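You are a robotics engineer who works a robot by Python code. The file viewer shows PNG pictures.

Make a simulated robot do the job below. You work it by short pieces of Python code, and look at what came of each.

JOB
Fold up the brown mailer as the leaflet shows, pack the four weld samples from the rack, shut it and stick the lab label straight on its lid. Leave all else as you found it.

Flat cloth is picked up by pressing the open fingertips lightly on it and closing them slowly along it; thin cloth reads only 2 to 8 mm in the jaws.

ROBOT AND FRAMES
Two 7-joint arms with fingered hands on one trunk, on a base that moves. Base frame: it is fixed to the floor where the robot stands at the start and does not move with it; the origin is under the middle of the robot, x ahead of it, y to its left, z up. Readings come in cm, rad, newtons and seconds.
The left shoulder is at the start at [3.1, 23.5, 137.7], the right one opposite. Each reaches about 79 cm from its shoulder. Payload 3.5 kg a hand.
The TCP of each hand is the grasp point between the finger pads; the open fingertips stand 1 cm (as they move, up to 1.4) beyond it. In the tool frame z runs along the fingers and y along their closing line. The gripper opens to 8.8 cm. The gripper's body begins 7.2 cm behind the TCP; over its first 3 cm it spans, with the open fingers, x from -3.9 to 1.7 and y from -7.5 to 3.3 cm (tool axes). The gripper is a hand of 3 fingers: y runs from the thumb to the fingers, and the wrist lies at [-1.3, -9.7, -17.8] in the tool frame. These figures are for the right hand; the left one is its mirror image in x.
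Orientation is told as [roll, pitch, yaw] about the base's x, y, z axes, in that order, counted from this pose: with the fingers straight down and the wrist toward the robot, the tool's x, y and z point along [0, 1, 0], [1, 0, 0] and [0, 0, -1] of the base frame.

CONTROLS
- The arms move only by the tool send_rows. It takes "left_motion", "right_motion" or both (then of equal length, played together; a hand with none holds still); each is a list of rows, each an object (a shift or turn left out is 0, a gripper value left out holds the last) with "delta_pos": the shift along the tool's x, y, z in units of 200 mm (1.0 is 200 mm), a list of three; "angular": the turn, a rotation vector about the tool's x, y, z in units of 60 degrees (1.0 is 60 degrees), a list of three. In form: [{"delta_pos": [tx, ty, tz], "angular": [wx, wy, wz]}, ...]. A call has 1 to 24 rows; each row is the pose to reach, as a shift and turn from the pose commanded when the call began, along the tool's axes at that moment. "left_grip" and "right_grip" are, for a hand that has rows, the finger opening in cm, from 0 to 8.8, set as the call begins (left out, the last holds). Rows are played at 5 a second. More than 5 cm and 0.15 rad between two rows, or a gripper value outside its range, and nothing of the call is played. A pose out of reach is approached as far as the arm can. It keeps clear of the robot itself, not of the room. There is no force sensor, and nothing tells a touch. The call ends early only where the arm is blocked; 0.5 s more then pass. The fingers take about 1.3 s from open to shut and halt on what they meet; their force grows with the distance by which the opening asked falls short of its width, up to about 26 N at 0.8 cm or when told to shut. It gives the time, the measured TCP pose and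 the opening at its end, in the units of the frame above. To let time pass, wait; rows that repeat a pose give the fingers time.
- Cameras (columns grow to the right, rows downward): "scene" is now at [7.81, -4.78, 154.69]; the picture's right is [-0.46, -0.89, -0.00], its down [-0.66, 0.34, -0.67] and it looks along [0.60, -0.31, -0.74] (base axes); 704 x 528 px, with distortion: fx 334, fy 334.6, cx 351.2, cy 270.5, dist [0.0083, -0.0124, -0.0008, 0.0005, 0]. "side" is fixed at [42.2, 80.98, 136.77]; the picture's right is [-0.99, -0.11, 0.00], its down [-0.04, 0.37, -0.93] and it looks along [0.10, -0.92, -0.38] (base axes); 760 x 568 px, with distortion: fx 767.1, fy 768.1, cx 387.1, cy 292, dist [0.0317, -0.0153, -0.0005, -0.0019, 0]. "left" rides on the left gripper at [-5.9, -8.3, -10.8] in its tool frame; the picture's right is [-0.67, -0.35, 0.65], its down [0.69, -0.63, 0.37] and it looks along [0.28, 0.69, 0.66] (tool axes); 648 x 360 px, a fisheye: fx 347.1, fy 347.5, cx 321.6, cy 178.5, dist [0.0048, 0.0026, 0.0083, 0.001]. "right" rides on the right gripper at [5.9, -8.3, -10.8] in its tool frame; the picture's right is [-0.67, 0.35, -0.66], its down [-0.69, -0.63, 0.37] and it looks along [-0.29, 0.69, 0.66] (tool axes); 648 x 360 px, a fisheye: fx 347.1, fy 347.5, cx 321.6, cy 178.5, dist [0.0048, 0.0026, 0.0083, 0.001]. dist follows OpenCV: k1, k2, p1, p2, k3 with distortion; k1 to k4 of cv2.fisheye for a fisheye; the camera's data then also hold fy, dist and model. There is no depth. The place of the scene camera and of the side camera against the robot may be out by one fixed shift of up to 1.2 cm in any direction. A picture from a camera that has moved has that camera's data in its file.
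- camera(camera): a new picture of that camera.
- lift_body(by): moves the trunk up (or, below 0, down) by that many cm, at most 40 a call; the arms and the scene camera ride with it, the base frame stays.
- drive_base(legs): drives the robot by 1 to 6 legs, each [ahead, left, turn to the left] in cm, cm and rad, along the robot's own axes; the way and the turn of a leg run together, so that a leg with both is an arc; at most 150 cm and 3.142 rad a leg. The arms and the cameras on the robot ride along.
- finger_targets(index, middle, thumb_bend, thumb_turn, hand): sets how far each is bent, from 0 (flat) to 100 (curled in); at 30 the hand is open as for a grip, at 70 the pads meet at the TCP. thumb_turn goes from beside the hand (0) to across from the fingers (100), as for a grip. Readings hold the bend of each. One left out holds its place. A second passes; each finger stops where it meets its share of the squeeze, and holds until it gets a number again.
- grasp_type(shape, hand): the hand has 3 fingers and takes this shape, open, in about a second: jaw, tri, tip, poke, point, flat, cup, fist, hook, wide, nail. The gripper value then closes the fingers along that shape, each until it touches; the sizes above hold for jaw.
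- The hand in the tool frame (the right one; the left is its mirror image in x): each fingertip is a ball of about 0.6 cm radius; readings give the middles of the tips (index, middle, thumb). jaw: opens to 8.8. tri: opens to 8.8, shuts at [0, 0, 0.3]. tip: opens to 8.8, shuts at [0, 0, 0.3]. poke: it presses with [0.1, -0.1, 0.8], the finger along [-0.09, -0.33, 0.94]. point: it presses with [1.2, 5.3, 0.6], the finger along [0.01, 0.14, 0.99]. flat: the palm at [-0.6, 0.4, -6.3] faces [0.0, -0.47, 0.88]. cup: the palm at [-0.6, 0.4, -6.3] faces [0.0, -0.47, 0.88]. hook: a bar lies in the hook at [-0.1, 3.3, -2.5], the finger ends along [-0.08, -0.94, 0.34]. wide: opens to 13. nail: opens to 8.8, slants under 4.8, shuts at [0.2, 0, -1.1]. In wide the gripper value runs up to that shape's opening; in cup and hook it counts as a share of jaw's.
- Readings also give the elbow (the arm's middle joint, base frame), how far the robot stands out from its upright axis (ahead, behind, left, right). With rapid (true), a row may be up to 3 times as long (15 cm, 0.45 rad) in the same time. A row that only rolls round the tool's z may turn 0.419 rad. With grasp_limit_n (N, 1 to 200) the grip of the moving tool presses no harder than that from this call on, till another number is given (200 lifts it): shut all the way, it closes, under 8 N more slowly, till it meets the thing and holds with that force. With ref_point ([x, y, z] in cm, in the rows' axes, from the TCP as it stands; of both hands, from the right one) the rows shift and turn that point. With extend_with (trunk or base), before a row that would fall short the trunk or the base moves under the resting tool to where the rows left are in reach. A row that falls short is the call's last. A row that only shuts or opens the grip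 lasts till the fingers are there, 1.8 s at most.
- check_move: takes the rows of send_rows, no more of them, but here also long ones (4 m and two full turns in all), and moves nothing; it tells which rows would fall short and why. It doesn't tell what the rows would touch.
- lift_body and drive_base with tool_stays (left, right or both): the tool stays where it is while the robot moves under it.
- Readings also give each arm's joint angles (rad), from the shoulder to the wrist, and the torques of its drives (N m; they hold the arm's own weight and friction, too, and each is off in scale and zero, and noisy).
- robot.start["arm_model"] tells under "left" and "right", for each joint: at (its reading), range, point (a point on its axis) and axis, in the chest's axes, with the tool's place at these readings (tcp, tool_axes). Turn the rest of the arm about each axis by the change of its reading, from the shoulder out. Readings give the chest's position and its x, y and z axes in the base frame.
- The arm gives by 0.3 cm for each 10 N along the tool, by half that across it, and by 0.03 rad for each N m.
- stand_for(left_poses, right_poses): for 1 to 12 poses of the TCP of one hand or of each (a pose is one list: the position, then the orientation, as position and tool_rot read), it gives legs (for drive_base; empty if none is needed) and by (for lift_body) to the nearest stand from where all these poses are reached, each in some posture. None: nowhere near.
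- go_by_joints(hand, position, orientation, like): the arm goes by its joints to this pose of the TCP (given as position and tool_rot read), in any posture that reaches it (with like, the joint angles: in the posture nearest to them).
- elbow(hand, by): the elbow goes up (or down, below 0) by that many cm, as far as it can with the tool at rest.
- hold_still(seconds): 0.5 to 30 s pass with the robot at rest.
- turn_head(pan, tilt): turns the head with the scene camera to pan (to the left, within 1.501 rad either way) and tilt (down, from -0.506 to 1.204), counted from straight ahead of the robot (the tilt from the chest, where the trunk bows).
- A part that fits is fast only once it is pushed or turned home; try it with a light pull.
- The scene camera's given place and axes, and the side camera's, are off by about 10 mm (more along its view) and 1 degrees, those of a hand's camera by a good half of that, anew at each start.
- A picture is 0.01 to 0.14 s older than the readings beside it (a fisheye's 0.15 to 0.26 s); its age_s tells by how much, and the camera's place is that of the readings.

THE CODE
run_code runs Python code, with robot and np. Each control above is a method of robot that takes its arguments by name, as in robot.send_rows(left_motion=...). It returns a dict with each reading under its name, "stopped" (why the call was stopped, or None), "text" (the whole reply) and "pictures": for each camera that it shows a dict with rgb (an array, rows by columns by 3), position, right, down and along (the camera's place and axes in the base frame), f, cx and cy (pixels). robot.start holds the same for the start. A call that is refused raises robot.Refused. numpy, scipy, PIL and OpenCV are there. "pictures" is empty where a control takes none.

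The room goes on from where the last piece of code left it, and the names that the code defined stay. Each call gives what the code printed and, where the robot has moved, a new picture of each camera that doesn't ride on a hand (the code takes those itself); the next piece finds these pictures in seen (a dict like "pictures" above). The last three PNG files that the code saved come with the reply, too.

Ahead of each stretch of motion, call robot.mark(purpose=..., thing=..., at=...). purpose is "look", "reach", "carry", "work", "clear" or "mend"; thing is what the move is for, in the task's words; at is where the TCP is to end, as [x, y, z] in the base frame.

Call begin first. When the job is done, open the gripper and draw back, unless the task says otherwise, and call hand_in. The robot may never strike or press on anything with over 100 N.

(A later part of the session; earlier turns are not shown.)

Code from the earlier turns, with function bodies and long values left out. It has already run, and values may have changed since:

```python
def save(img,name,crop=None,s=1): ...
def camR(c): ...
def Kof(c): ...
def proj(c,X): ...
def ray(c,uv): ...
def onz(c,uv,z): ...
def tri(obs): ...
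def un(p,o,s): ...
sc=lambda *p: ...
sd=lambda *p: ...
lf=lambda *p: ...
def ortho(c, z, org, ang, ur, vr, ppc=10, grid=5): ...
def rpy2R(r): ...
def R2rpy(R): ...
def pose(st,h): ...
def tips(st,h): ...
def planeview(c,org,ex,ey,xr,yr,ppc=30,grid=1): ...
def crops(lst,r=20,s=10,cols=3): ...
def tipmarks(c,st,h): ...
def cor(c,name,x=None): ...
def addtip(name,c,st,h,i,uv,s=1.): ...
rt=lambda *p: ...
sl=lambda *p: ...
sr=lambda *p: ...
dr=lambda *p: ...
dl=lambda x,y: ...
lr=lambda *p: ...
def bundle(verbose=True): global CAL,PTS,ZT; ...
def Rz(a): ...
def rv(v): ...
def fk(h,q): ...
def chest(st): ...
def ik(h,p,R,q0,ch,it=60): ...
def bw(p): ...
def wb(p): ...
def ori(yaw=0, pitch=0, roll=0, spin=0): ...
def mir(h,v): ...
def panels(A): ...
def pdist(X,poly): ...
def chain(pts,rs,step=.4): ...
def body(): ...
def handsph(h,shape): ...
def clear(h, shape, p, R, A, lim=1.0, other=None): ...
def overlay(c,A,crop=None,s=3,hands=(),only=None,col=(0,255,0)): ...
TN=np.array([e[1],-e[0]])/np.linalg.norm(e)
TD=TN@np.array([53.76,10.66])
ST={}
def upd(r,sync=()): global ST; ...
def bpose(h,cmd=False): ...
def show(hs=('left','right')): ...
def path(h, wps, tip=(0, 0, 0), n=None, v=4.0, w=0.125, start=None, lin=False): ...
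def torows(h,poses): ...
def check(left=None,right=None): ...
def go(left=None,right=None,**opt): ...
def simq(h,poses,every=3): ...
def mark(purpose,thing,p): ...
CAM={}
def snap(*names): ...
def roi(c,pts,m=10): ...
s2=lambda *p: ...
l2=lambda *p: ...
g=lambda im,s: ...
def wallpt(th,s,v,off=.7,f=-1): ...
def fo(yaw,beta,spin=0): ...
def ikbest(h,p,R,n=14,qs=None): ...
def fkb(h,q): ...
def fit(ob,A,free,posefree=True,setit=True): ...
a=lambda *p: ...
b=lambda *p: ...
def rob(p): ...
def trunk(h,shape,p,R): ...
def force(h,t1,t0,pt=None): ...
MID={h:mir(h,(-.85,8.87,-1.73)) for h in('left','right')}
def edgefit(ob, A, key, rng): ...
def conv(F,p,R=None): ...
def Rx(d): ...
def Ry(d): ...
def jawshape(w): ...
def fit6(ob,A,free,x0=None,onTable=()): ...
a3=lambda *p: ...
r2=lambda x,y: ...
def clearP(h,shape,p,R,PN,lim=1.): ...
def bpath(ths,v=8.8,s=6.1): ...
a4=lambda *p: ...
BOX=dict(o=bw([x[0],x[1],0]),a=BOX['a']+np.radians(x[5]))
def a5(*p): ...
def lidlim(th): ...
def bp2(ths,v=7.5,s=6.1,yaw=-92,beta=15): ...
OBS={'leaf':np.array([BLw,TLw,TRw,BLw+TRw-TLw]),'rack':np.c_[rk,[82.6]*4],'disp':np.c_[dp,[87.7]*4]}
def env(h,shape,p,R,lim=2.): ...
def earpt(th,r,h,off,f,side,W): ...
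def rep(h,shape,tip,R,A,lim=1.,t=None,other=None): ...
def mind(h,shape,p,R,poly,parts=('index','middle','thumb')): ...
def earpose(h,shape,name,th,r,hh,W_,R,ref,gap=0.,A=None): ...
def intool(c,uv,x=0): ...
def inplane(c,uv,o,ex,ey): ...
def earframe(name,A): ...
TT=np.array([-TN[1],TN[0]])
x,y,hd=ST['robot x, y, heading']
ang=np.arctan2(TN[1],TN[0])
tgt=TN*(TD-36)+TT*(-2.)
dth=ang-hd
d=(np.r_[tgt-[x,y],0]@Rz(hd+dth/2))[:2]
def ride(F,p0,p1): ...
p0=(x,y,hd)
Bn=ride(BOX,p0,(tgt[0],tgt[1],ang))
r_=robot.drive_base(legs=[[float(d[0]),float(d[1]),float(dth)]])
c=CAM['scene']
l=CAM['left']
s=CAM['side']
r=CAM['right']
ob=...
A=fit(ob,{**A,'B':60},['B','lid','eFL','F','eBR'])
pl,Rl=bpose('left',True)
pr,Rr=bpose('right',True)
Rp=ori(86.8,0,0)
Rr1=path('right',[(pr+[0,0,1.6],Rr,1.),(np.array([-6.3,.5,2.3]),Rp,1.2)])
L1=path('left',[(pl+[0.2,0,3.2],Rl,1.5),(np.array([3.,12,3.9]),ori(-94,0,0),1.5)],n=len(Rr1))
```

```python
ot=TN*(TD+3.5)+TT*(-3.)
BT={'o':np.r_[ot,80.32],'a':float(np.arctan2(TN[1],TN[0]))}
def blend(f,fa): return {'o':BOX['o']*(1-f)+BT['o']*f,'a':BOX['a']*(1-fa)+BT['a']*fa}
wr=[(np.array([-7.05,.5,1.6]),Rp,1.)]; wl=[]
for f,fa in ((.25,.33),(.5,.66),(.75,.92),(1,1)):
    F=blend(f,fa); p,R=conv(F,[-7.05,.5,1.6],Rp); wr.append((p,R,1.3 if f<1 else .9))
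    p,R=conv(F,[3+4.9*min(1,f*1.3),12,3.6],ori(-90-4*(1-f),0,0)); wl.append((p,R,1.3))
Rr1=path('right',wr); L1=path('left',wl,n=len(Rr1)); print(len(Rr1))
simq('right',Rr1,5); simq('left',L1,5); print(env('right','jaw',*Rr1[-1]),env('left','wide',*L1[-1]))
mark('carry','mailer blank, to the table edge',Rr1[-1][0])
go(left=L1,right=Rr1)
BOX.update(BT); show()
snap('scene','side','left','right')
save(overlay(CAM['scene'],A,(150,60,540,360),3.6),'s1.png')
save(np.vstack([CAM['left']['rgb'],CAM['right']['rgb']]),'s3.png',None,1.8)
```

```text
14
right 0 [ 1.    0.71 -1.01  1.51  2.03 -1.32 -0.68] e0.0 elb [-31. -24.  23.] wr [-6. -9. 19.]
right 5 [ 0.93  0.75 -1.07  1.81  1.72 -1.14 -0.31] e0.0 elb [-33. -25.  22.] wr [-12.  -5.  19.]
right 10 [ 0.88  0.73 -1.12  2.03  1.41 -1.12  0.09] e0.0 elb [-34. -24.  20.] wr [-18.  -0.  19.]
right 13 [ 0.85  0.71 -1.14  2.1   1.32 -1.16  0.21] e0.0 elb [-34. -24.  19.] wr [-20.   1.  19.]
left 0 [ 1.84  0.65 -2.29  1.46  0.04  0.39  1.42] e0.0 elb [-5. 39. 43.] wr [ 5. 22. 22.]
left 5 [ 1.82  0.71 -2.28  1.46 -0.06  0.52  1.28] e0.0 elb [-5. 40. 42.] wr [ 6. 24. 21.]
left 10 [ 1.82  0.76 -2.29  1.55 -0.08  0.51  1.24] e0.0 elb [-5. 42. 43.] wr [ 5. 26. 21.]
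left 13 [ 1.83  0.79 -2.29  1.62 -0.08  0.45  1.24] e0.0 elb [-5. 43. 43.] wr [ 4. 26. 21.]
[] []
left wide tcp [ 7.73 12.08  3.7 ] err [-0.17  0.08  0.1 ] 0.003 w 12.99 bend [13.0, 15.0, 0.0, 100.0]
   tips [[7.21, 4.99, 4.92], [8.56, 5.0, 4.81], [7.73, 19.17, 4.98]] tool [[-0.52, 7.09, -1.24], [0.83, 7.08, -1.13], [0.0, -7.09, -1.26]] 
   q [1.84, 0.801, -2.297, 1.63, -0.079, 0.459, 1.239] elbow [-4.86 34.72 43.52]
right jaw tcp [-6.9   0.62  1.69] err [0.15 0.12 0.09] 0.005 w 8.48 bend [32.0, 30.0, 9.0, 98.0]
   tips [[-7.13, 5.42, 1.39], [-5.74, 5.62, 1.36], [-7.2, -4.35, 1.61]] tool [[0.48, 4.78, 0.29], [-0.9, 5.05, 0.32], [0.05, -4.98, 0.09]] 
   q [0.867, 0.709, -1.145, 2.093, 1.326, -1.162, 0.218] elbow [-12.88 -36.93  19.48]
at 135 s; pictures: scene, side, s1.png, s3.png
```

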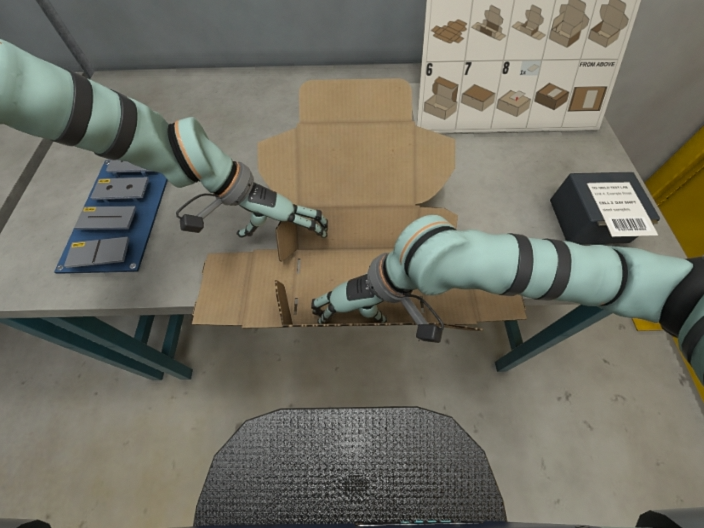

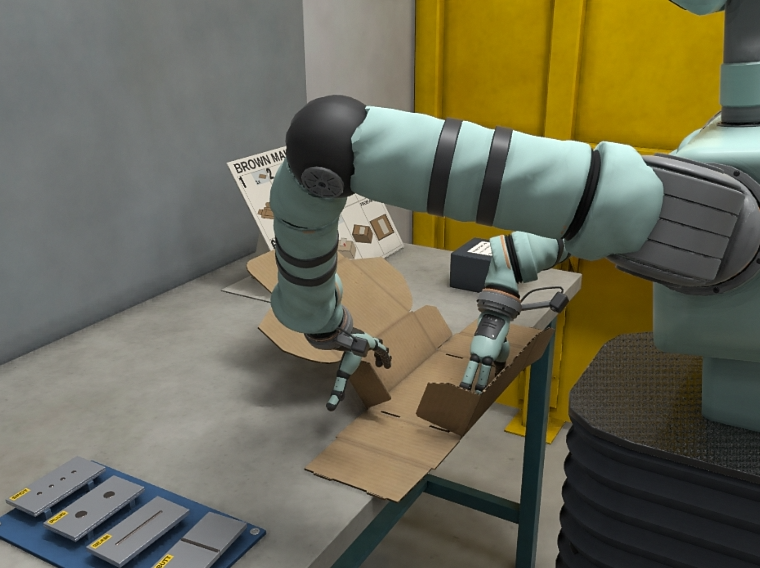

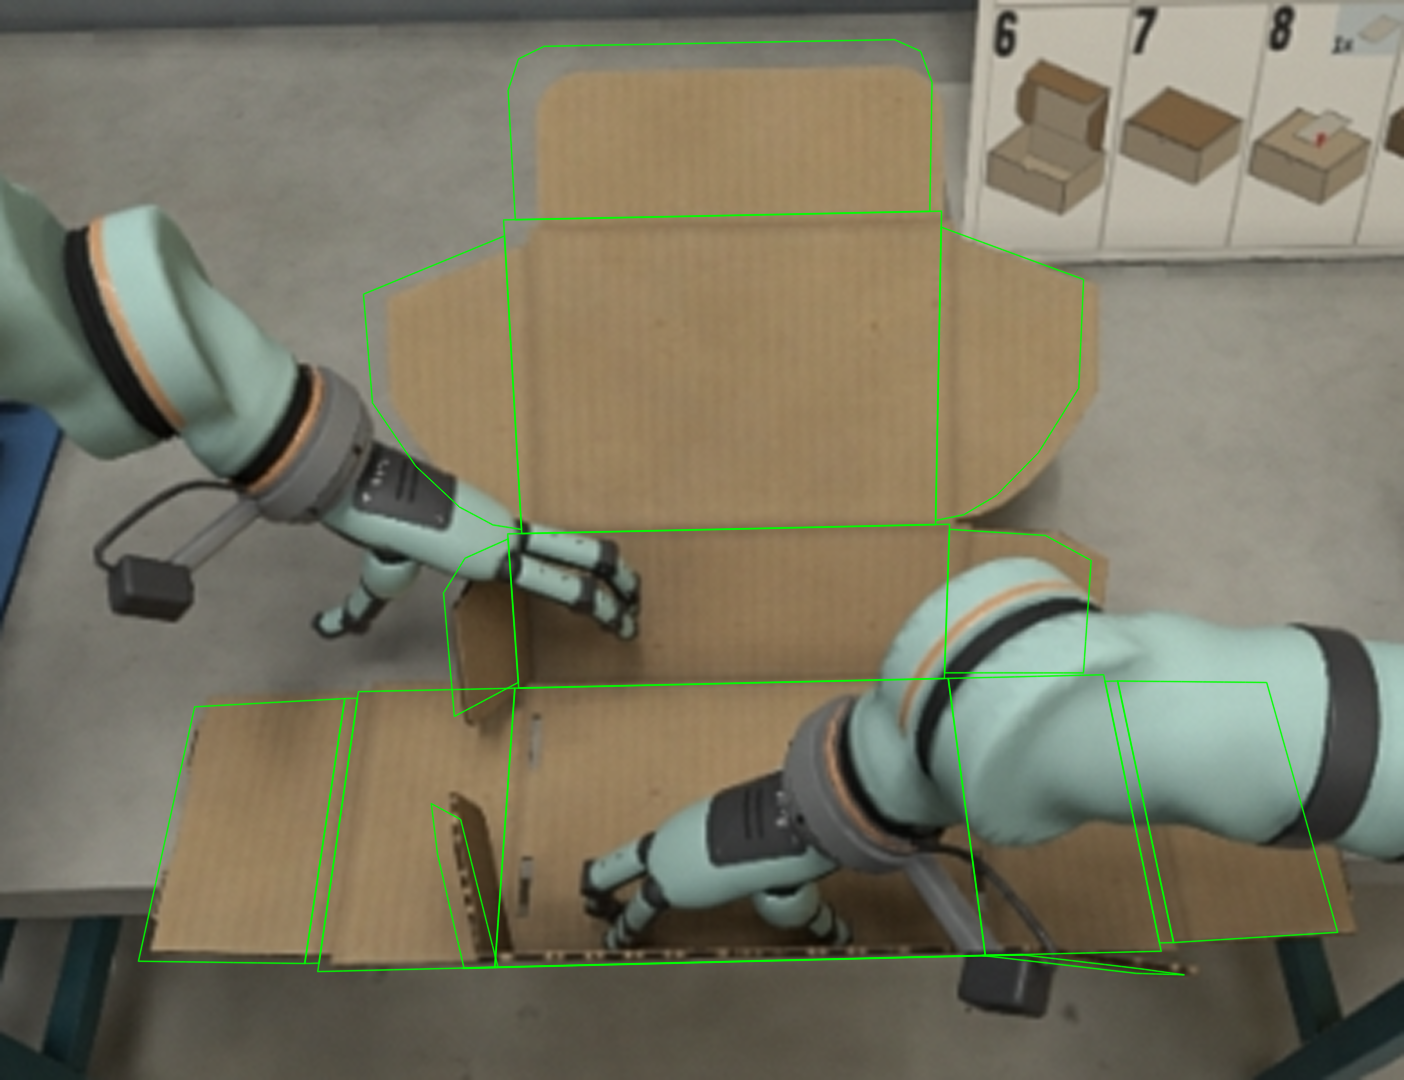

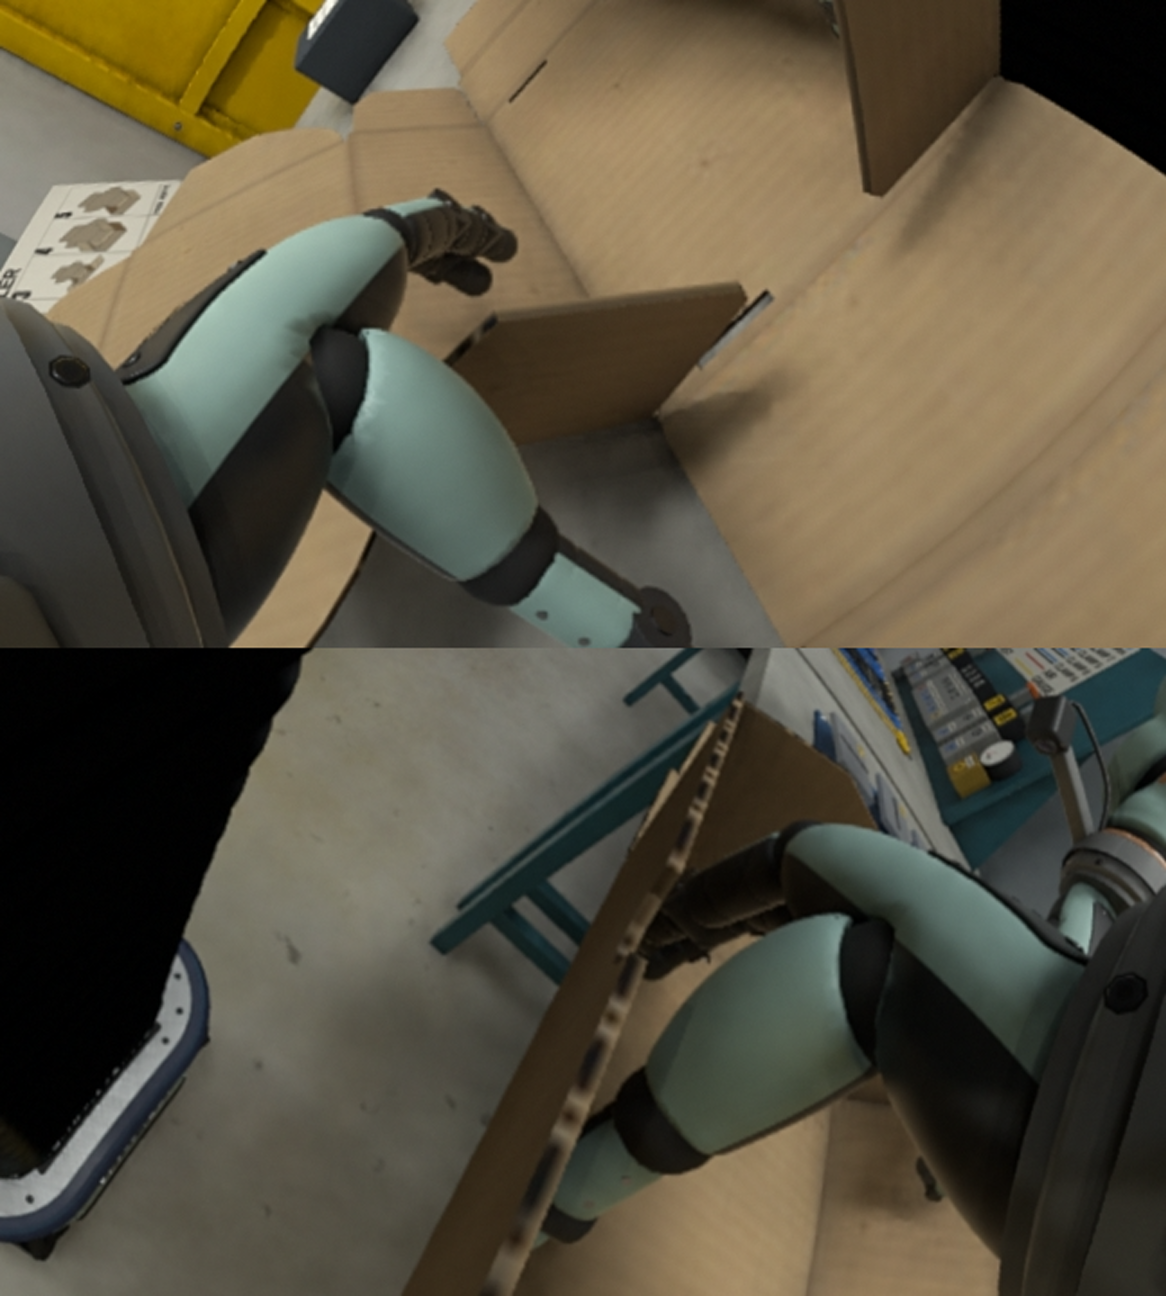

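```python
c=CAM['scene']; l=CAM['left']; s=CAM['side']; r=CAM['right']
ob=[(c,'iL',3,a4(152,952)),(c,'iL',2,a4(205,698)),(c,'iR',3,a4(1356,933)),(c,'lid',2,a4(527,230)),(c,'lid',3,a4(952,219)),(c,'eBR',2,a4(1108,559)),(c,'eFR',2,a4(1199,969)),(c,'eBL',1,a4(469,727)),
(l,'base',1,l2(1001,77)),(l,'eFL',1,l2(877,199)),(l,'base',2,l2(658,416)),(l,'eBL',1,l2(748,284)),(l,'eBL',2,l2(496,315)),(l,'base',3,l2(488,122)),(l,'lid',0,l2(349,140)),(s,'iL',2,np.array([305,469.])),(s,'iL',3,np.array([396,502.])),(r,'F',2,r2(743,700))]
A=fit(ob,{**A,'B':48,'lid':-15},['B','lid','eFL','F','eBR','eFR','eBL'])
print(BOX,'depth',TN@BOX['o'][:2]-TD,'T',TT@BOX['o'][:2]); show()
save(overlay(c,A,(150,60,540,360),3.6),'s1.png')
print(panels(A)['eBL'].round(2))
for uv in [(567,243),(550,199),(606,245)]: print(wb(np.ravel(onz(c,np.array(uv,float),80.12))))
for uv in [(570,173),(634,171),(660,220),(593,222)]: print(wb(np.ravel(onz(c,np.array(uv,float),87.6))))
print([wb(x).round(1) for x in OBS['disp']]); print([wb(x).round(1) for x in OBS['rack']])
save(c['rgb'],'s2.png',(520,150,704,270),6)
```

```text
shift [ 0.07 -0.92  0.  ] turn -0.63 {'B': 52.7, 'lid': -19.3, 'eFL': 75.7, 'F': 69.3, 'eBR': -5.5, 'eFR': -4.2, 'eBL': 72.7} res [ 1.7  2.8  0.9  1.6  2.7  0.   1.5  1.2  1.6  0.3  2.6  1.4  0.6  2.9  0.7  1.   2.4 10.9]
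{'o': array([ 43.54, -22.67,  80.32]), 'a': np.float64(-0.41116224531220713)} depth 3.572523096868508 T -3.918393591421659
left wide tcp [ 7.52 13.09  3.7 ] err [-0.17  0.08  0.1 ] 0.003 w 12.99 bend [13.0, 15.0, 0.0, 100.0]
   tips [[7.08, 5.99, 4.92], [8.42, 6.01, 4.81], [7.44, 20.17, 4.98]] tool [[-0.52, 7.09, -1.24], [0.83, 7.08, -1.13], [0.0, -7.09, -1.26]] 
   q [1.84, 0.801, -2.297, 1.63, -0.079, 0.459, 1.239] elbow [-5.32 35.58 43.52]
right jaw tcp [-6.99  1.46  1.69] err [0.15 0.12 0.09] 0.005 w 8.48 bend [32.0, 30.0, 9.0, 98.0]
   tips [[-7.27, 6.26, 1.39], [-5.88, 6.47, 1.36], [-7.24, -3.51, 1.61]] tool [[0.48, 4.78, 0.29], [-0.9, 5.05, 0.32], [0.05, -4.98, 0.09]] 
   q [0.867, 0.709, -1.145, 2.093, 1.326, -1.162, 0.218] elbow [-12.56 -36.15  19.48]
[[ 7.68 11.    0.14]
 [ 2.37 13.08  4.19]
 [ 5.82 13.08  8.72]
 [ 8.32 12.4   8.39]
 [12.11 11.    5.95]]
[  8.22 -39.15  -0.2 ]
[ 18.87 -39.15  -0.2 ]
[  7.65 -46.28  -0.2 ]
[ 18.53 -38.84   7.28]
[ 18.85 -50.8    7.28]
[  7.68 -50.5    7.28]
[  7.44 -39.05   7.28]
[array([  5.5, -37.8,   7.4]), array([ 18.5, -37.6,   7.4]), array([ 18.5, -50.1,   7.4]), array([  4.7, -49.6,   7.4])]
[array([ 3.2, 40.1,  2.3]), array([31.3, 40. ,  2.3]), array([30.6, 55.2,  2.3]), array([ 2.6, 55.3,  2.3])]
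at 135 s; pictures: s1.png, s2.png
```

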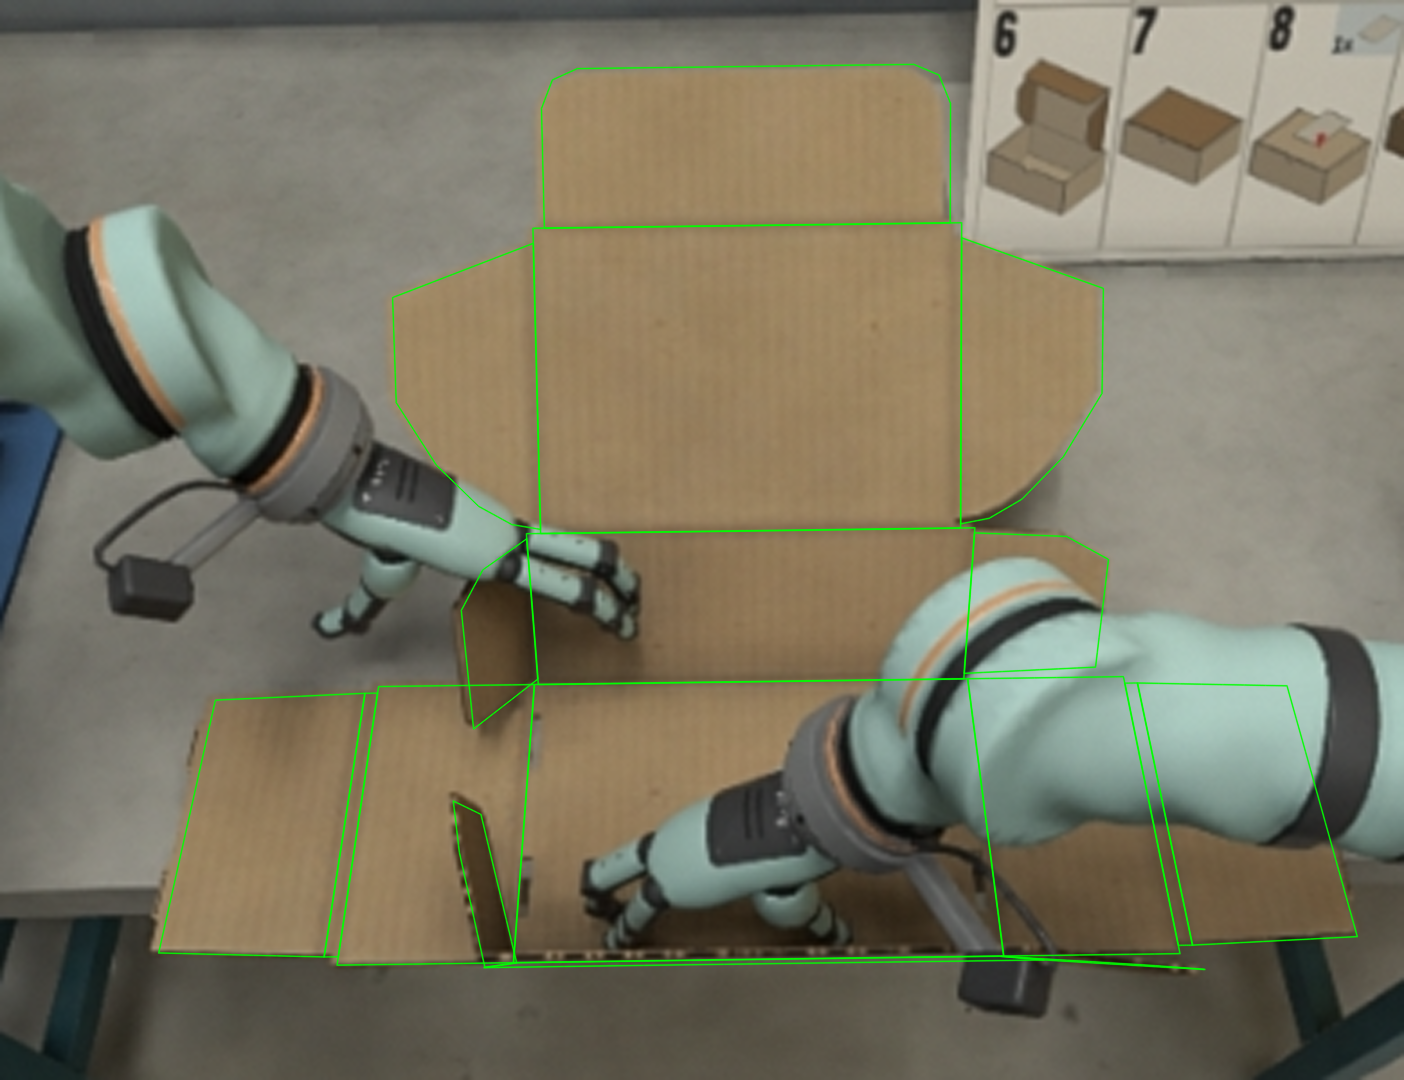

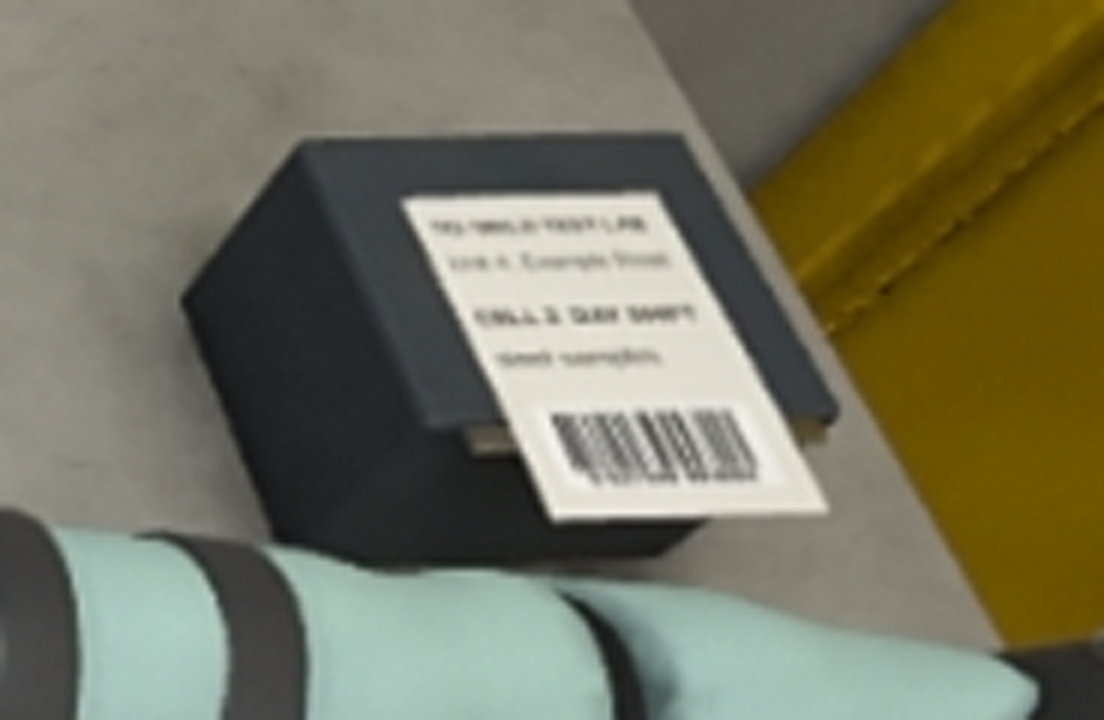

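```python
OBS['disp']=bw(np.array([[4.2,-41,7.4],[7.4,-38.8,7.4],[19,-38.8,7.4],[19,-51,7.4],[4.2,-51,7.4]]))
OBS['dispL']=bw(np.array([[7.4,-38.9,0],[19,-38.9,0],[19,-38.9,7.4],[7.4,-38.9,7.4]]))
OBS['dispF']=bw(np.array([[7.4,-38.9,0],[7.4,-51,0],[7.4,-51,7.4],[7.4,-38.9,7.4]]))
Rs=ori(-100,0,0)
La=path('left',[(np.array([7.6,11.7,2.0]),Rs,1.2),(np.array([7.45,11.6,1.0]),Rs,.5)])
Lb=path('left',[(np.array([7.1,11.55,.55]),Rs,.5),(np.array([6.1,11.4,.35]),Rs,.9),(np.array([4.85,11.25,.1]),Rs,.9),(np.array([3.5,11.1,-.4]),Rs,.8),(np.array([2.45,11.,-.95]),Rs,.6)],start=La[-1])
print(len(La),len(Lb),clear('left','wide',*La[-1],A,.8),clear('left','wide',*Lb[0],A,.8),clear('left','wide',*Lb[-1],{**A,'B':88,'eBL':78},1.))
pr,Rr=bpose('right',True)
Rr1=path('right',[(np.array([-5.,0,5.]),ori(88,0,0),2.5),(np.array([-3,-4,10.5]),ori(89,0,0),3.),(np.array([0,-15,11.5]),ori(91,-2,0),3.5),(np.array([3,-26,9.]),ori(93,-4,0),3.5)],n=len(La)+len(Lb))
for p,R in Rr1[::2]: print(p.round(1),clear('right','jaw',p,R,{**A,'B':88},1.5)+env('right','jaw',p,R))
print(clear('right','flat',*Rr1[-1],{**A,'B':90},2.)+env('right','flat',*Rr1[-1]))
simq('right',Rr1,4)
T0={h:list(ST[h+'_joint torques']) for h in ('left','right')}
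mark('work','back wall of the mailer, by its left ear',Lb[-1][0]); go(left=La+Lb,right=Rr1)
show(); print(force('left',ST['left_joint torques'],T0['left']))
snap('scene','side','left','right')
save(overlay(CAM['scene'],{**A,'B':88},(150,60,540,360),3.6),'s1.png')
save(np.vstack([CAM['left']['rgb'],CAM['right']['rgb']]),'s3.png',None,1.8)
```

```text
4 8 ['palm-eBL -0.4', 'thumb-eBL -0.4'] ['palm-eBL -0.7', 'thumb-eBL -0.4'] ['flange-dL 0.6', 'wrist-dL 0.8', 'palm-eBL -1.0', 'index-base -0.2', 'index-table -0.0', 'middle-base -0.6', 'middle-table -0.4', 'thumb-eBL -0.4', 'thumb-oL -0.4', 'thumb-rL 0.8', 'thumb-table -0.2']
[-5.9  0.8  3.3] []
[-4.1 -1.3  7.6] []
[-2.7 -5.  10.7] []
[ -1.  -11.   11.4] []
[  0.6 -17.2  11.4] []
[  2.2 -23.1  10.1] []
[]
right 0 [ 0.9   0.75 -1.12  2.1   1.39 -1.16  0.19] e0.0 elb [-12. -37.  21.] wr [-5. -9. 21.]
right 4 [ 1.    0.98 -0.99  2.15  1.76 -1.18  0.03] e0.0 elb [-12. -42.  28.] wr [ -2. -15.  28.]
right 8 [ 0.83  1.27 -0.82  2.01  2.19 -1.2  -0.54] e0.0 elb [-18. -48.  31.] wr [  2. -28.  29.]
right 11 [ 0.71  1.33 -0.74  1.76  2.44 -1.34 -0.91] e0.0 elb [-21. -49.  31.] wr [  5. -37.  26.]
left wide tcp [ 2.25 10.82 -0.59] err [-0.2  -0.18  0.36] 0.016 w 13.0 bend [13.0, 15.0, 0.0, 100.0]
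   tips [[0.49, 3.93, 0.61], [1.88, 3.71, 0.56], [3.47, 17.8, 0.7]] tool [[-0.52, 7.09, -1.24], [0.89, 7.06, -1.17], [0.0, -7.09, -1.26]] 
   q [1.747, 0.742, -2.267, 1.7, -0.131, 0.374, 1.148] elbow [-4.49 34.73 40.37]
right jaw tcp [  3.22 -25.94   9.28] err [0.22 0.06 0.28] 0.004 w 8.48 bend [33.0, 30.0, 9.0, 98.0]
   tips [[2.51, -21.42, 9.23], [3.86, -20.85, 9.31], [3.42, -30.9, 8.85]] tool [[0.48, 4.54, 0.36], [-0.9, 5.05, 0.32], [0.05, -4.98, 0.09]] 
   q [0.719, 1.323, -0.737, 1.759, 2.438, -1.346, -0.885] elbow [-20.84 -49.18  30.59]
[ 0.35 -1.3   6.86]
at 138 s; pictures: scene, side, s1.png, s3.png
```

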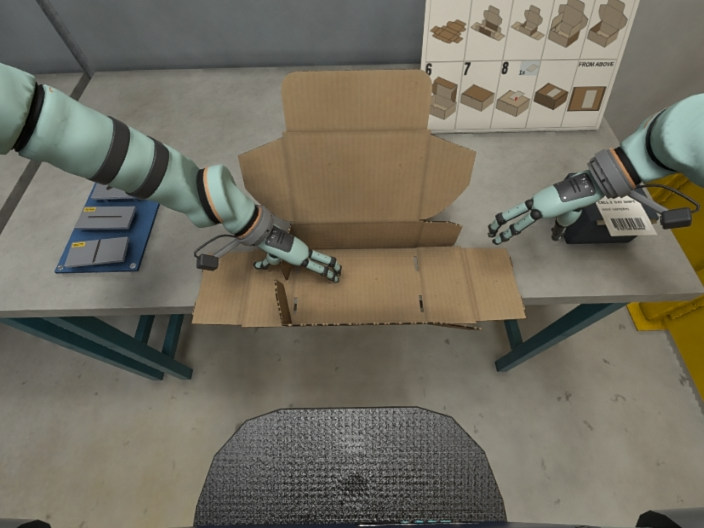

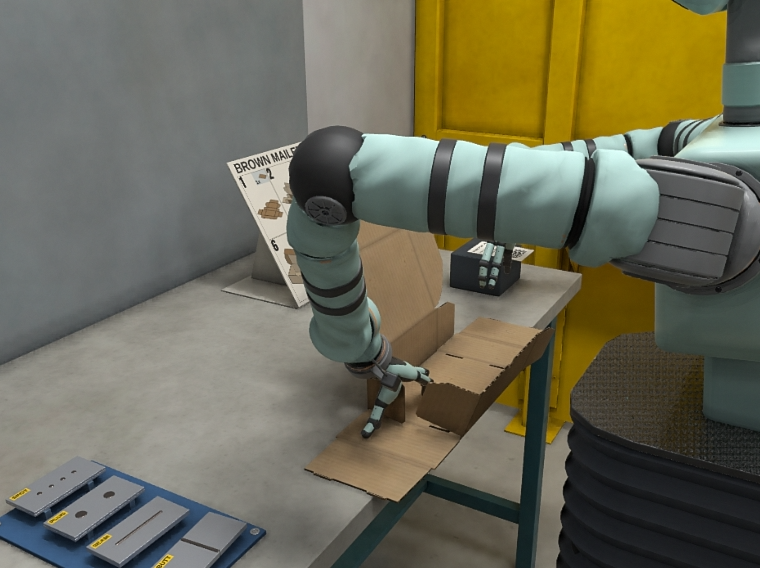

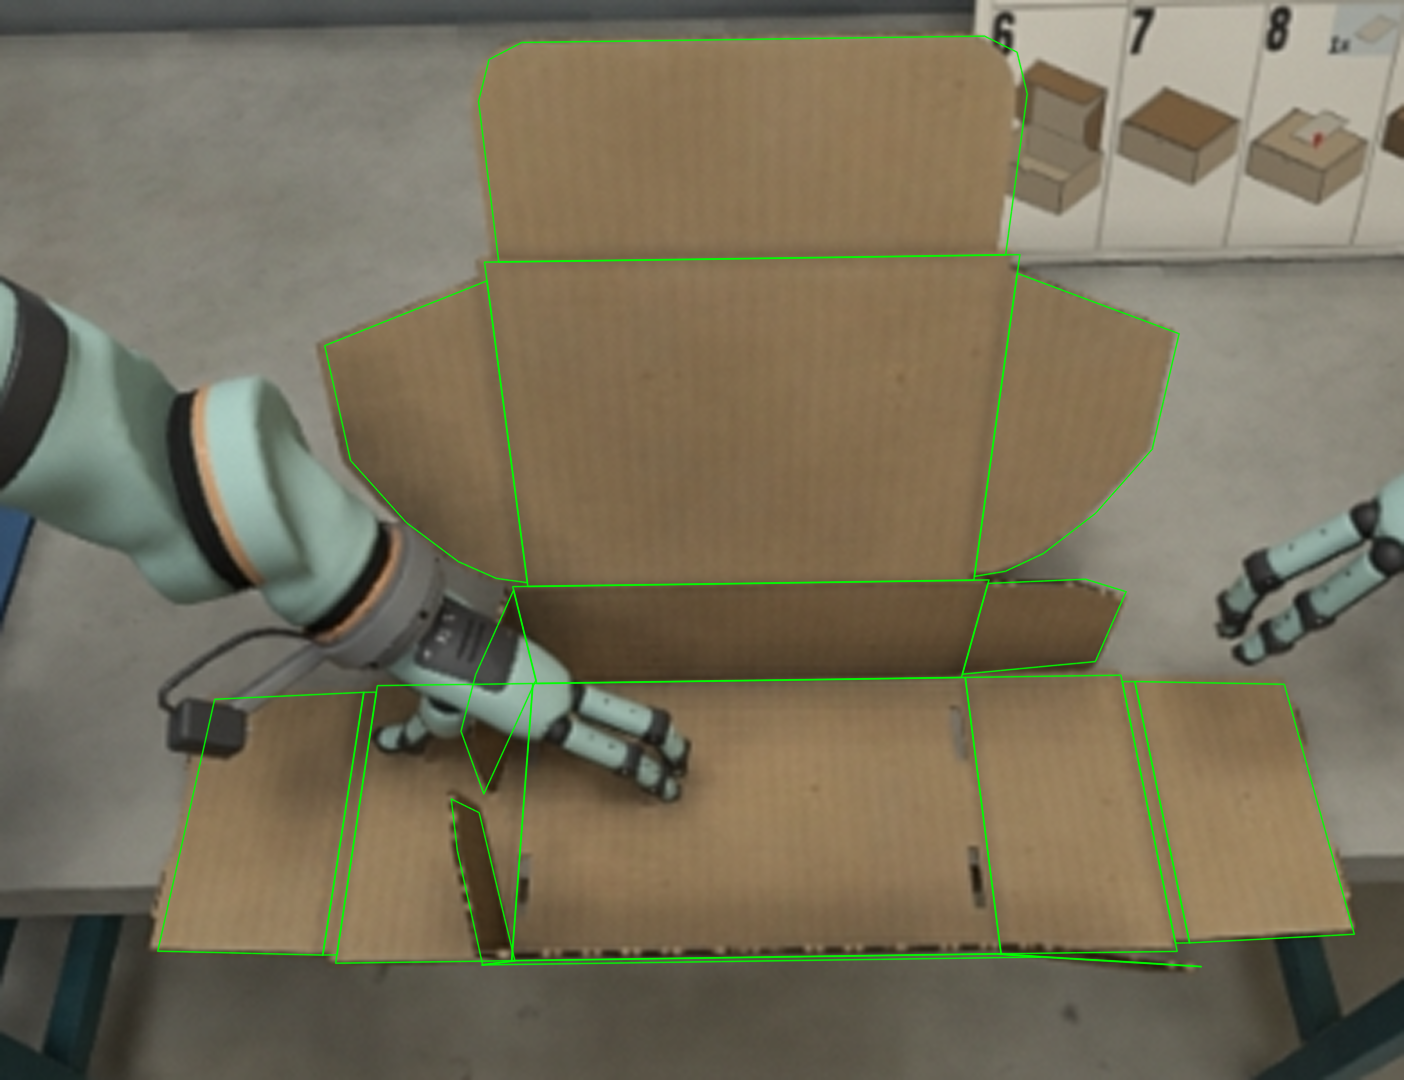

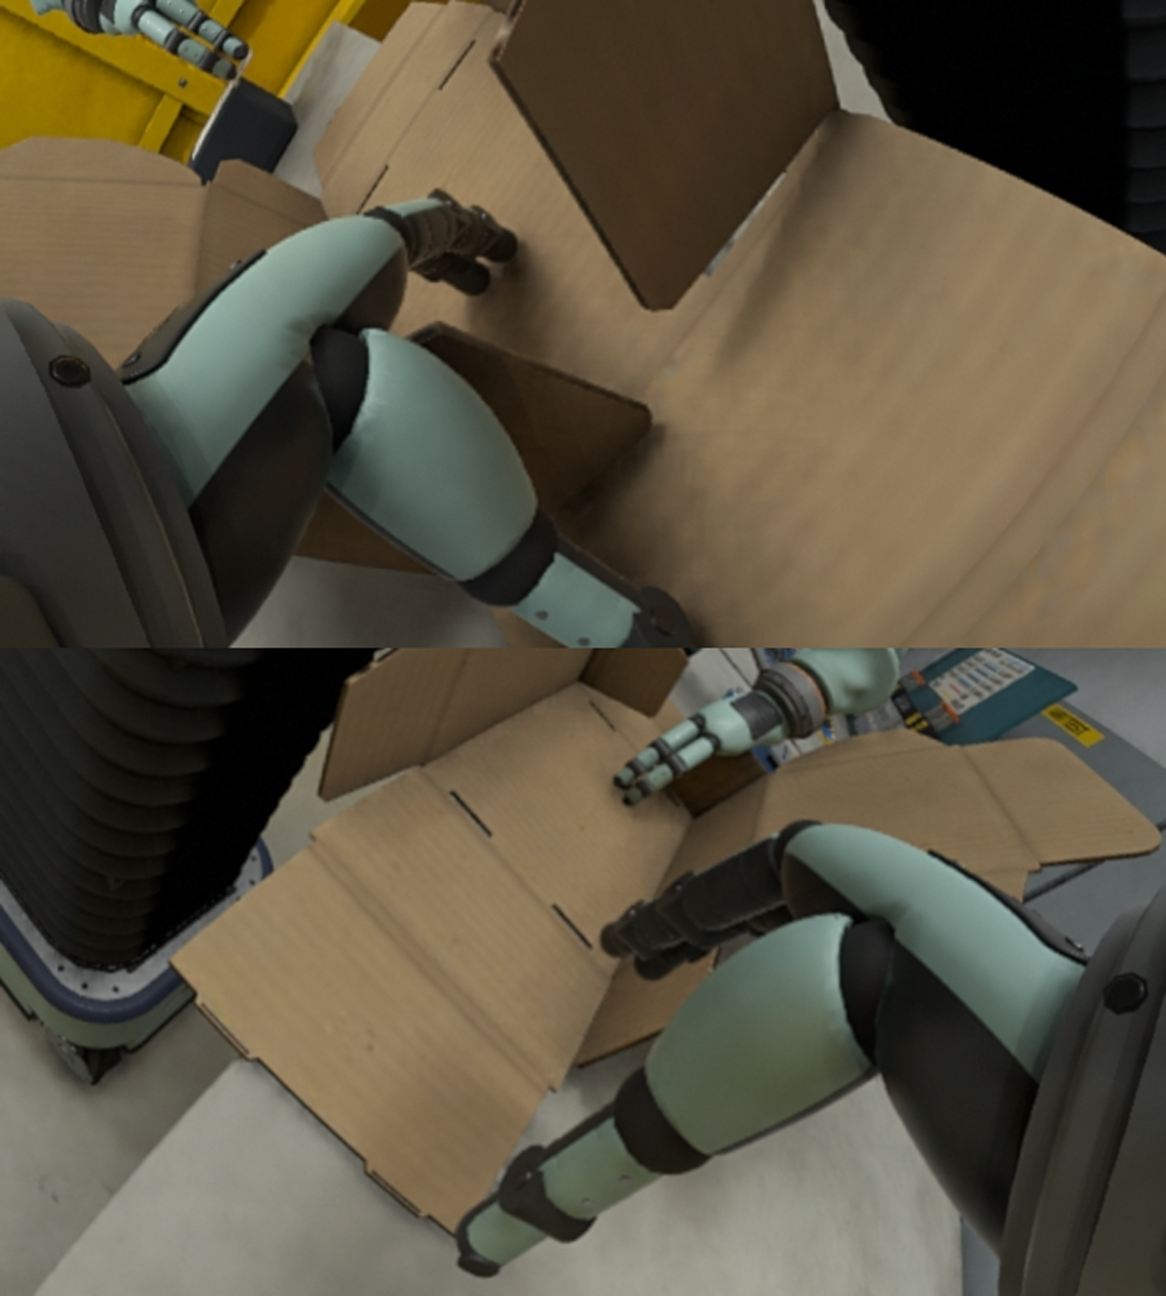

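```python
upd(robot.grasp_type(shape='flat',hand='right')); show(['right'])
c=CAM['scene']; l=CAM['left']; r=CAM['right']
ob=[(c,'iL',3,a4(152,950)),(c,'iR',3,a4(1355,932)),(c,'iR',2,a4(1286,685)),(c,'lid',2,a4(479,260)),(c,'lid',3,a4(1015,255)),(c,'eBR',2,a4(1123,592)),(c,'eFR',2,a4(1199,967)),
(l,'base',1,l2(838,108)),(l,'eBL',1,l2(657,417)),(r,'iR',3,r2(171,961)),(r,'base',0,r2(422,768)),(r,'eFR',1,r2(321,801)),(r,'eBR',1,r2(579,1068)),(r,'base',1,r2(584,684)),(r,'base',2,r2(694,819)),(r,'eFR',2,r2(349,676))]
A=fit(ob,{**A,'B':88},['B','lid','F','eBR','eFR','eBL'])
M=MID['right']
wb_=[]
for th,r_,h,yaw,beta,sp,gap in [(-5,4.7,4,97,32,-40,.8),(15,4.7,4,94,32,-38,0),(40,4.7,4,90,31,-35,0),(65,4.7,3.8,86,30,-32,0),(90,4.8,3.6,81,30,-28,0),(115,4.9,3.5,76,30,-25,0),(137,5.,3.5,71,30,-22,0),(157,5.2,3.5,66,30,-20,0)]:
    R=fo(yaw,beta,sp); t=earpose('right','flat','eBR',th,r_,h,89,R,M,gap); wb_.append((t,R,1.8))
    print(th,t.round(1),rep('right','flat',t,R,{**A,'B':89,'eBR':th},1.))
app=[(np.array([8.,-19.5,8.5]),fo(95,35,-20),3.),(np.array([10.2,-18.5,5.]),fo(97,32,-38),2.)]
Ra=path('right',app+wb_[:1],tip=M); Rb=path('right',wb_[1:],tip=M,start=Ra[-1]); print(len(Ra),len(Rb))
for p,R in Ra: print((p+R@M).round(1),clear('right','flat',p,R,A,1.)+env('right','flat',p,R))
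simq('right',Ra+Rb,3)
```

```text
right flat tcp [  3.23 -25.94   9.3 ] err [0.23 0.06 0.3 ] 0.004 w 0.0 bend [1.0, 4.0, 32.0, 13.0]
   tips [[1.83, -18.32, 11.64], [3.66, -17.53, 11.08], [-1.17, -22.23, 13.22]] tool [[1.01, 7.83, -1.81], [-0.86, 8.48, -1.2], [4.19, 4.19, -3.65]] 
   q [0.719, 1.323, -0.737, 1.758, 2.438, -1.347, -0.883] elbow [-20.84 -49.18  30.59]
shift [0.06 0.12 0.  ] turn 0.39 {'B': 88.7, 'lid': -20.3, 'F': 70.8, 'eBR': -1.8, 'eFR': -7.3, 'eBL': 79.3} res [1.3 1.4 2.3 0.8 0.7 1.4 0.2 6.2 0.3 0.5 2.4 1.3 2.7 5.  1.7 2.4]
-5 [ 10.7 -15.4   3.8] ['index-eBR 0.8', 'cam-disp 0.2', 'cam-dispL 0.3', 'cam-dispF 1.4']
15 [  7.8 -15.9   3.9] ['index-eBR 0.0', 'middle-eBR 0.7', 'cam-disp 0.4', 'cam-dispL 0.5', 'cam-dispF 0.5']
40 [  5.2 -15.1   3.9] ['index-eBR -0.0', 'middle-eBR 0.2']
65 [  3.6 -13.6   3.8] ['index-eBR 0.5', 'middle-eBR -0.0']
90 [  2.8 -11.7   3.6] ['middle-eBR 0.0']
115 [ 2.8 -9.6  3.5] ['middle-eBR -0.0']
137 [ 3.6 -7.8  3.5] ['middle-eBR 0.0']
157 [ 4.9 -6.5  3.4] ['middle-eBR -0.0']
8 9
[  5.  -18.4  10.6] []
[  6.6 -19.2   9.7] []
[  7.8 -19.5   8.7] []
[  8.8 -19.4   7.5] []
[  9.6 -19.1   6.1] []
[ 10.2 -18.5   5. ] ['cam-disp 0.2', 'cam-dispL 0.3', 'cam-dispF 0.9']
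[ 10.5 -17.4   4.3] ['cam-disp -0.6', 'cam-dispL -0.5', 'cam-dispF 0.7']
[ 10.7 -15.4   3.8] ['cam-disp 0.2', 'cam-dispL 0.3', 'cam-dispF 1.4']
right 0 [ 0.73  1.26 -0.72  1.64  2.44 -1.41 -1.03] e0.0 elb [-20. -48.  29.] wr [  6. -38.  25.]
right 3 [ 0.76  1.08 -0.66  1.37  2.37 -1.48 -1.45] e0.0 elb [-17. -45.  26.] wr [ 10. -39.  22.]
right 6 [ 0.76  0.91 -0.6   1.21  2.32 -1.48 -1.78] e0.0 elb [-16. -42.  22.] wr [ 12. -37.  18.]
right 9 [ 0.62  0.99 -0.59  1.47  2.22 -1.3  -1.66] e0.0 elb [-19. -45.  22.] wr [  8. -36.  18.]
right 12 [ 0.44  1.1  -0.6   1.81  2.   -0.99 -1.34] e0.0 elb [-24. -47.  22.] wr [  1. -33.  17.]
right 15 [ 0.46  1.08 -0.72  2.    1.5  -0.8  -0.66] e0.0 elb [-24. -47.  22.] wr [ -3. -27.  17.]
right 16 [ 0.46  1.03 -0.73  2.02  1.33 -0.83 -0.42] e0.0 elb [-23. -46.  21.] wr [ -4. -25.  17.]
at 139 s; pictures: scene, side
```

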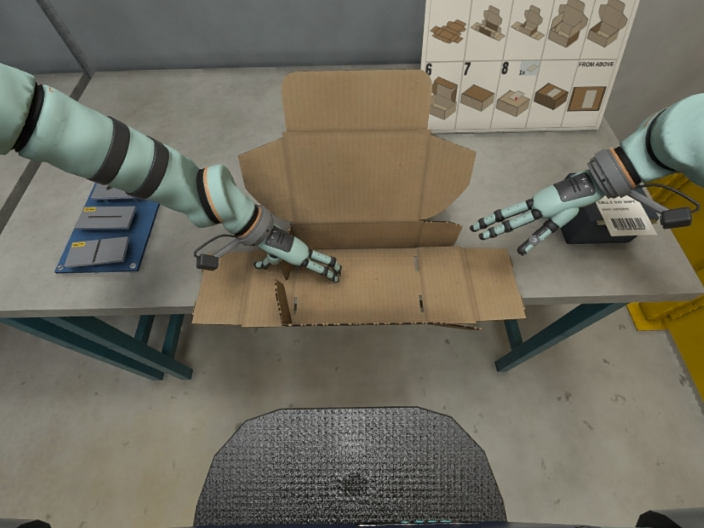

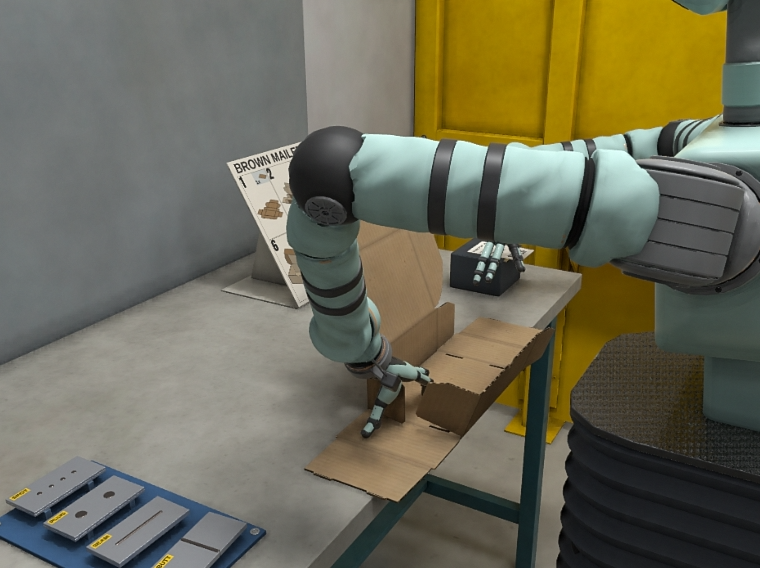

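```python
wb_=[]
for th,r_,h,yaw,beta,sp,gap in [(-2,4.7,4,96,43,-28,.7),(17,4.7,4,93,41,-28,0),(40,4.7,4,90,37,-28,0),(65,4.7,3.8,86,33,-27,0),(90,4.8,3.6,81,31,-26,0),(115,4.9,3.5,76,30,-24,0),(137,5.,3.5,71,30,-22,0),(157,5.2,3.5,66,30,-20,0)]:
    R=fo(yaw,beta,sp); t=earpose('right','flat','eBR',th,r_,h,89,R,M,gap); wb_.append((t,R,1.8))
    print(th,t.round(1),rep('right','flat',t,R,{**A,'eBR':th},1.5),env('right','flat',t-R@M,R,4))
app=[(np.array([8.3,-19.3,8.6]),fo(95,41,-14),3.),(np.array([10.4,-18.,5.8]),fo(96,43,-26),2.)]
Ra=path('right',app+wb_[:1],tip=M); Rb=path('right',wb_[1:],tip=M,start=Ra[-1]); print(len(Ra),len(Rb))
for p,R in Ra: print((p+R@M).round(1),clear('right','flat',p,R,A,1.2)+env('right','flat',p,R,3))
simq('right',Ra+Rb,4)
```

```text
-2 [ 10.5 -15.6   3.8] ['index-eBR 0.7'] []
17 [  7.8 -16.    3.9] ['index-eBR -0.0', 'middle-eBR 0.9'] []
40 [  5.3 -15.2   3.9] ['index-eBR -0.0', 'middle-eBR 0.3'] []
65 [  3.6 -13.6   3.8] ['index-eBR 0.4', 'middle-eBR -0.0'] []
90 [  2.8 -11.7   3.6] ['index-eBR 1.0', 'middle-eBR 0.0'] []
115 [ 2.8 -9.6  3.5] ['middle-eBR 0.0'] []
137 [ 3.6 -7.8  3.5] ['middle-eBR 0.0'] []
157 [ 4.9 -6.5  3.4] ['middle-eBR 0.0'] []
6 9
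[  5.7 -18.7  10.3] []
[  7.7 -19.2   9.1] []
[  9.2 -19.1   7.7] []
[ 10.3 -18.3   6.2] []
[ 10.5 -17.2   4.9] ['index-eBR 0.7']
[ 10.5 -15.6   3.8] ['index-eBR 0.7']
right 0 [ 0.78  1.25 -0.75  1.62  2.41 -1.44 -0.99] e0.0 elb [-19. -48.  30.] wr [  7. -37.  26.]
right 4 [ 0.85  1.01 -0.74  1.38  2.17 -1.45 -1.36] e0.0 elb [-15. -43.  25.] wr [ 12. -34.  23.]
right 8 [ 0.62  1.1  -0.67  1.66  2.09 -1.21 -1.32] e0.0 elb [-20. -46.  24.] wr [  5. -34.  20.]
right 12 [ 0.44  1.11 -0.69  1.96  1.68 -0.83 -0.9 ] e0.0 elb [-24. -47.  22.] wr [ -2. -29.  17.]
right 14 [ 0.46  1.03 -0.72  2.02  1.34 -0.83 -0.42] e0.0 elb [-23. -46.  20.] wr [ -4. -25.  17.]
at 139 s; pictures: none, as the robot has not moved
```

```python
pl,Rl=bpose('left',True)
Lh=path('left',[(np.array([pl[0]-.15,pl[1],-1.45]),Rl)],n=len(Ra))
mark('reach','right back ear of the mailer',Ra[-1][0]); go(left=Lh,right=Ra)
print(force('left',ST['left_joint torques'],T0['left']))
mark('work','right back ear of the mailer',Rb[-1][0]); go(right=Rb)
show(); print(force('left',ST['left_joint torques'],T0['left']))
snap('scene','side','left','right')
A['eBR']=155
save(overlay(CAM['scene'],A,(150,60,540,360),3.6),'s1.png')
save(np.vstack([CAM['left']['rgb'],CAM['right']['rgb']]),'s3.png',None,1.8)
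```

```text
[ 0.77 -0.25 18.47]
left wide tcp [ 2.19 10.86 -0.62] err [-0.12 -0.    0.83] 0.021 w 12.96 bend [13.0, 15.0, 0.0, 100.0]
   tips [[0.42, 3.99, 0.69], [1.87, 3.67, 0.58], [3.41, 17.83, 0.63]] tool [[-0.52, 7.09, -1.24], [0.97, 7.15, -1.11], [-0.01, -7.06, -1.33]] 
   q [1.728, 0.752, -2.251, 1.695, -0.131, 0.38, 1.134] elbow [-4.02 35.12 40.  ]
right flat tcp [  3.01 -14.73   0.77] err [0.18 0.14 0.14] 0.003 w 0.0 bend [0.0, 0.0, 70.0, 0.0]
   tips [[3.22, -6.73, 3.3], [5.11, -6.19, 3.57], [-0.37, -9.47, 4.04]] tool [[0.87, 8.09, -2.06], [-0.84, 9.03, -1.71], [3.36, 4.76, -3.98]] 
   q [0.449, 0.997, -0.695, 2.026, 1.33, -0.873, -0.408] elbow [-23.41 -45.66  19.9 ]
[ 1.33  0.58 20.09]
at 144 s; pictures: scene, side, s1.png, s3.png
```

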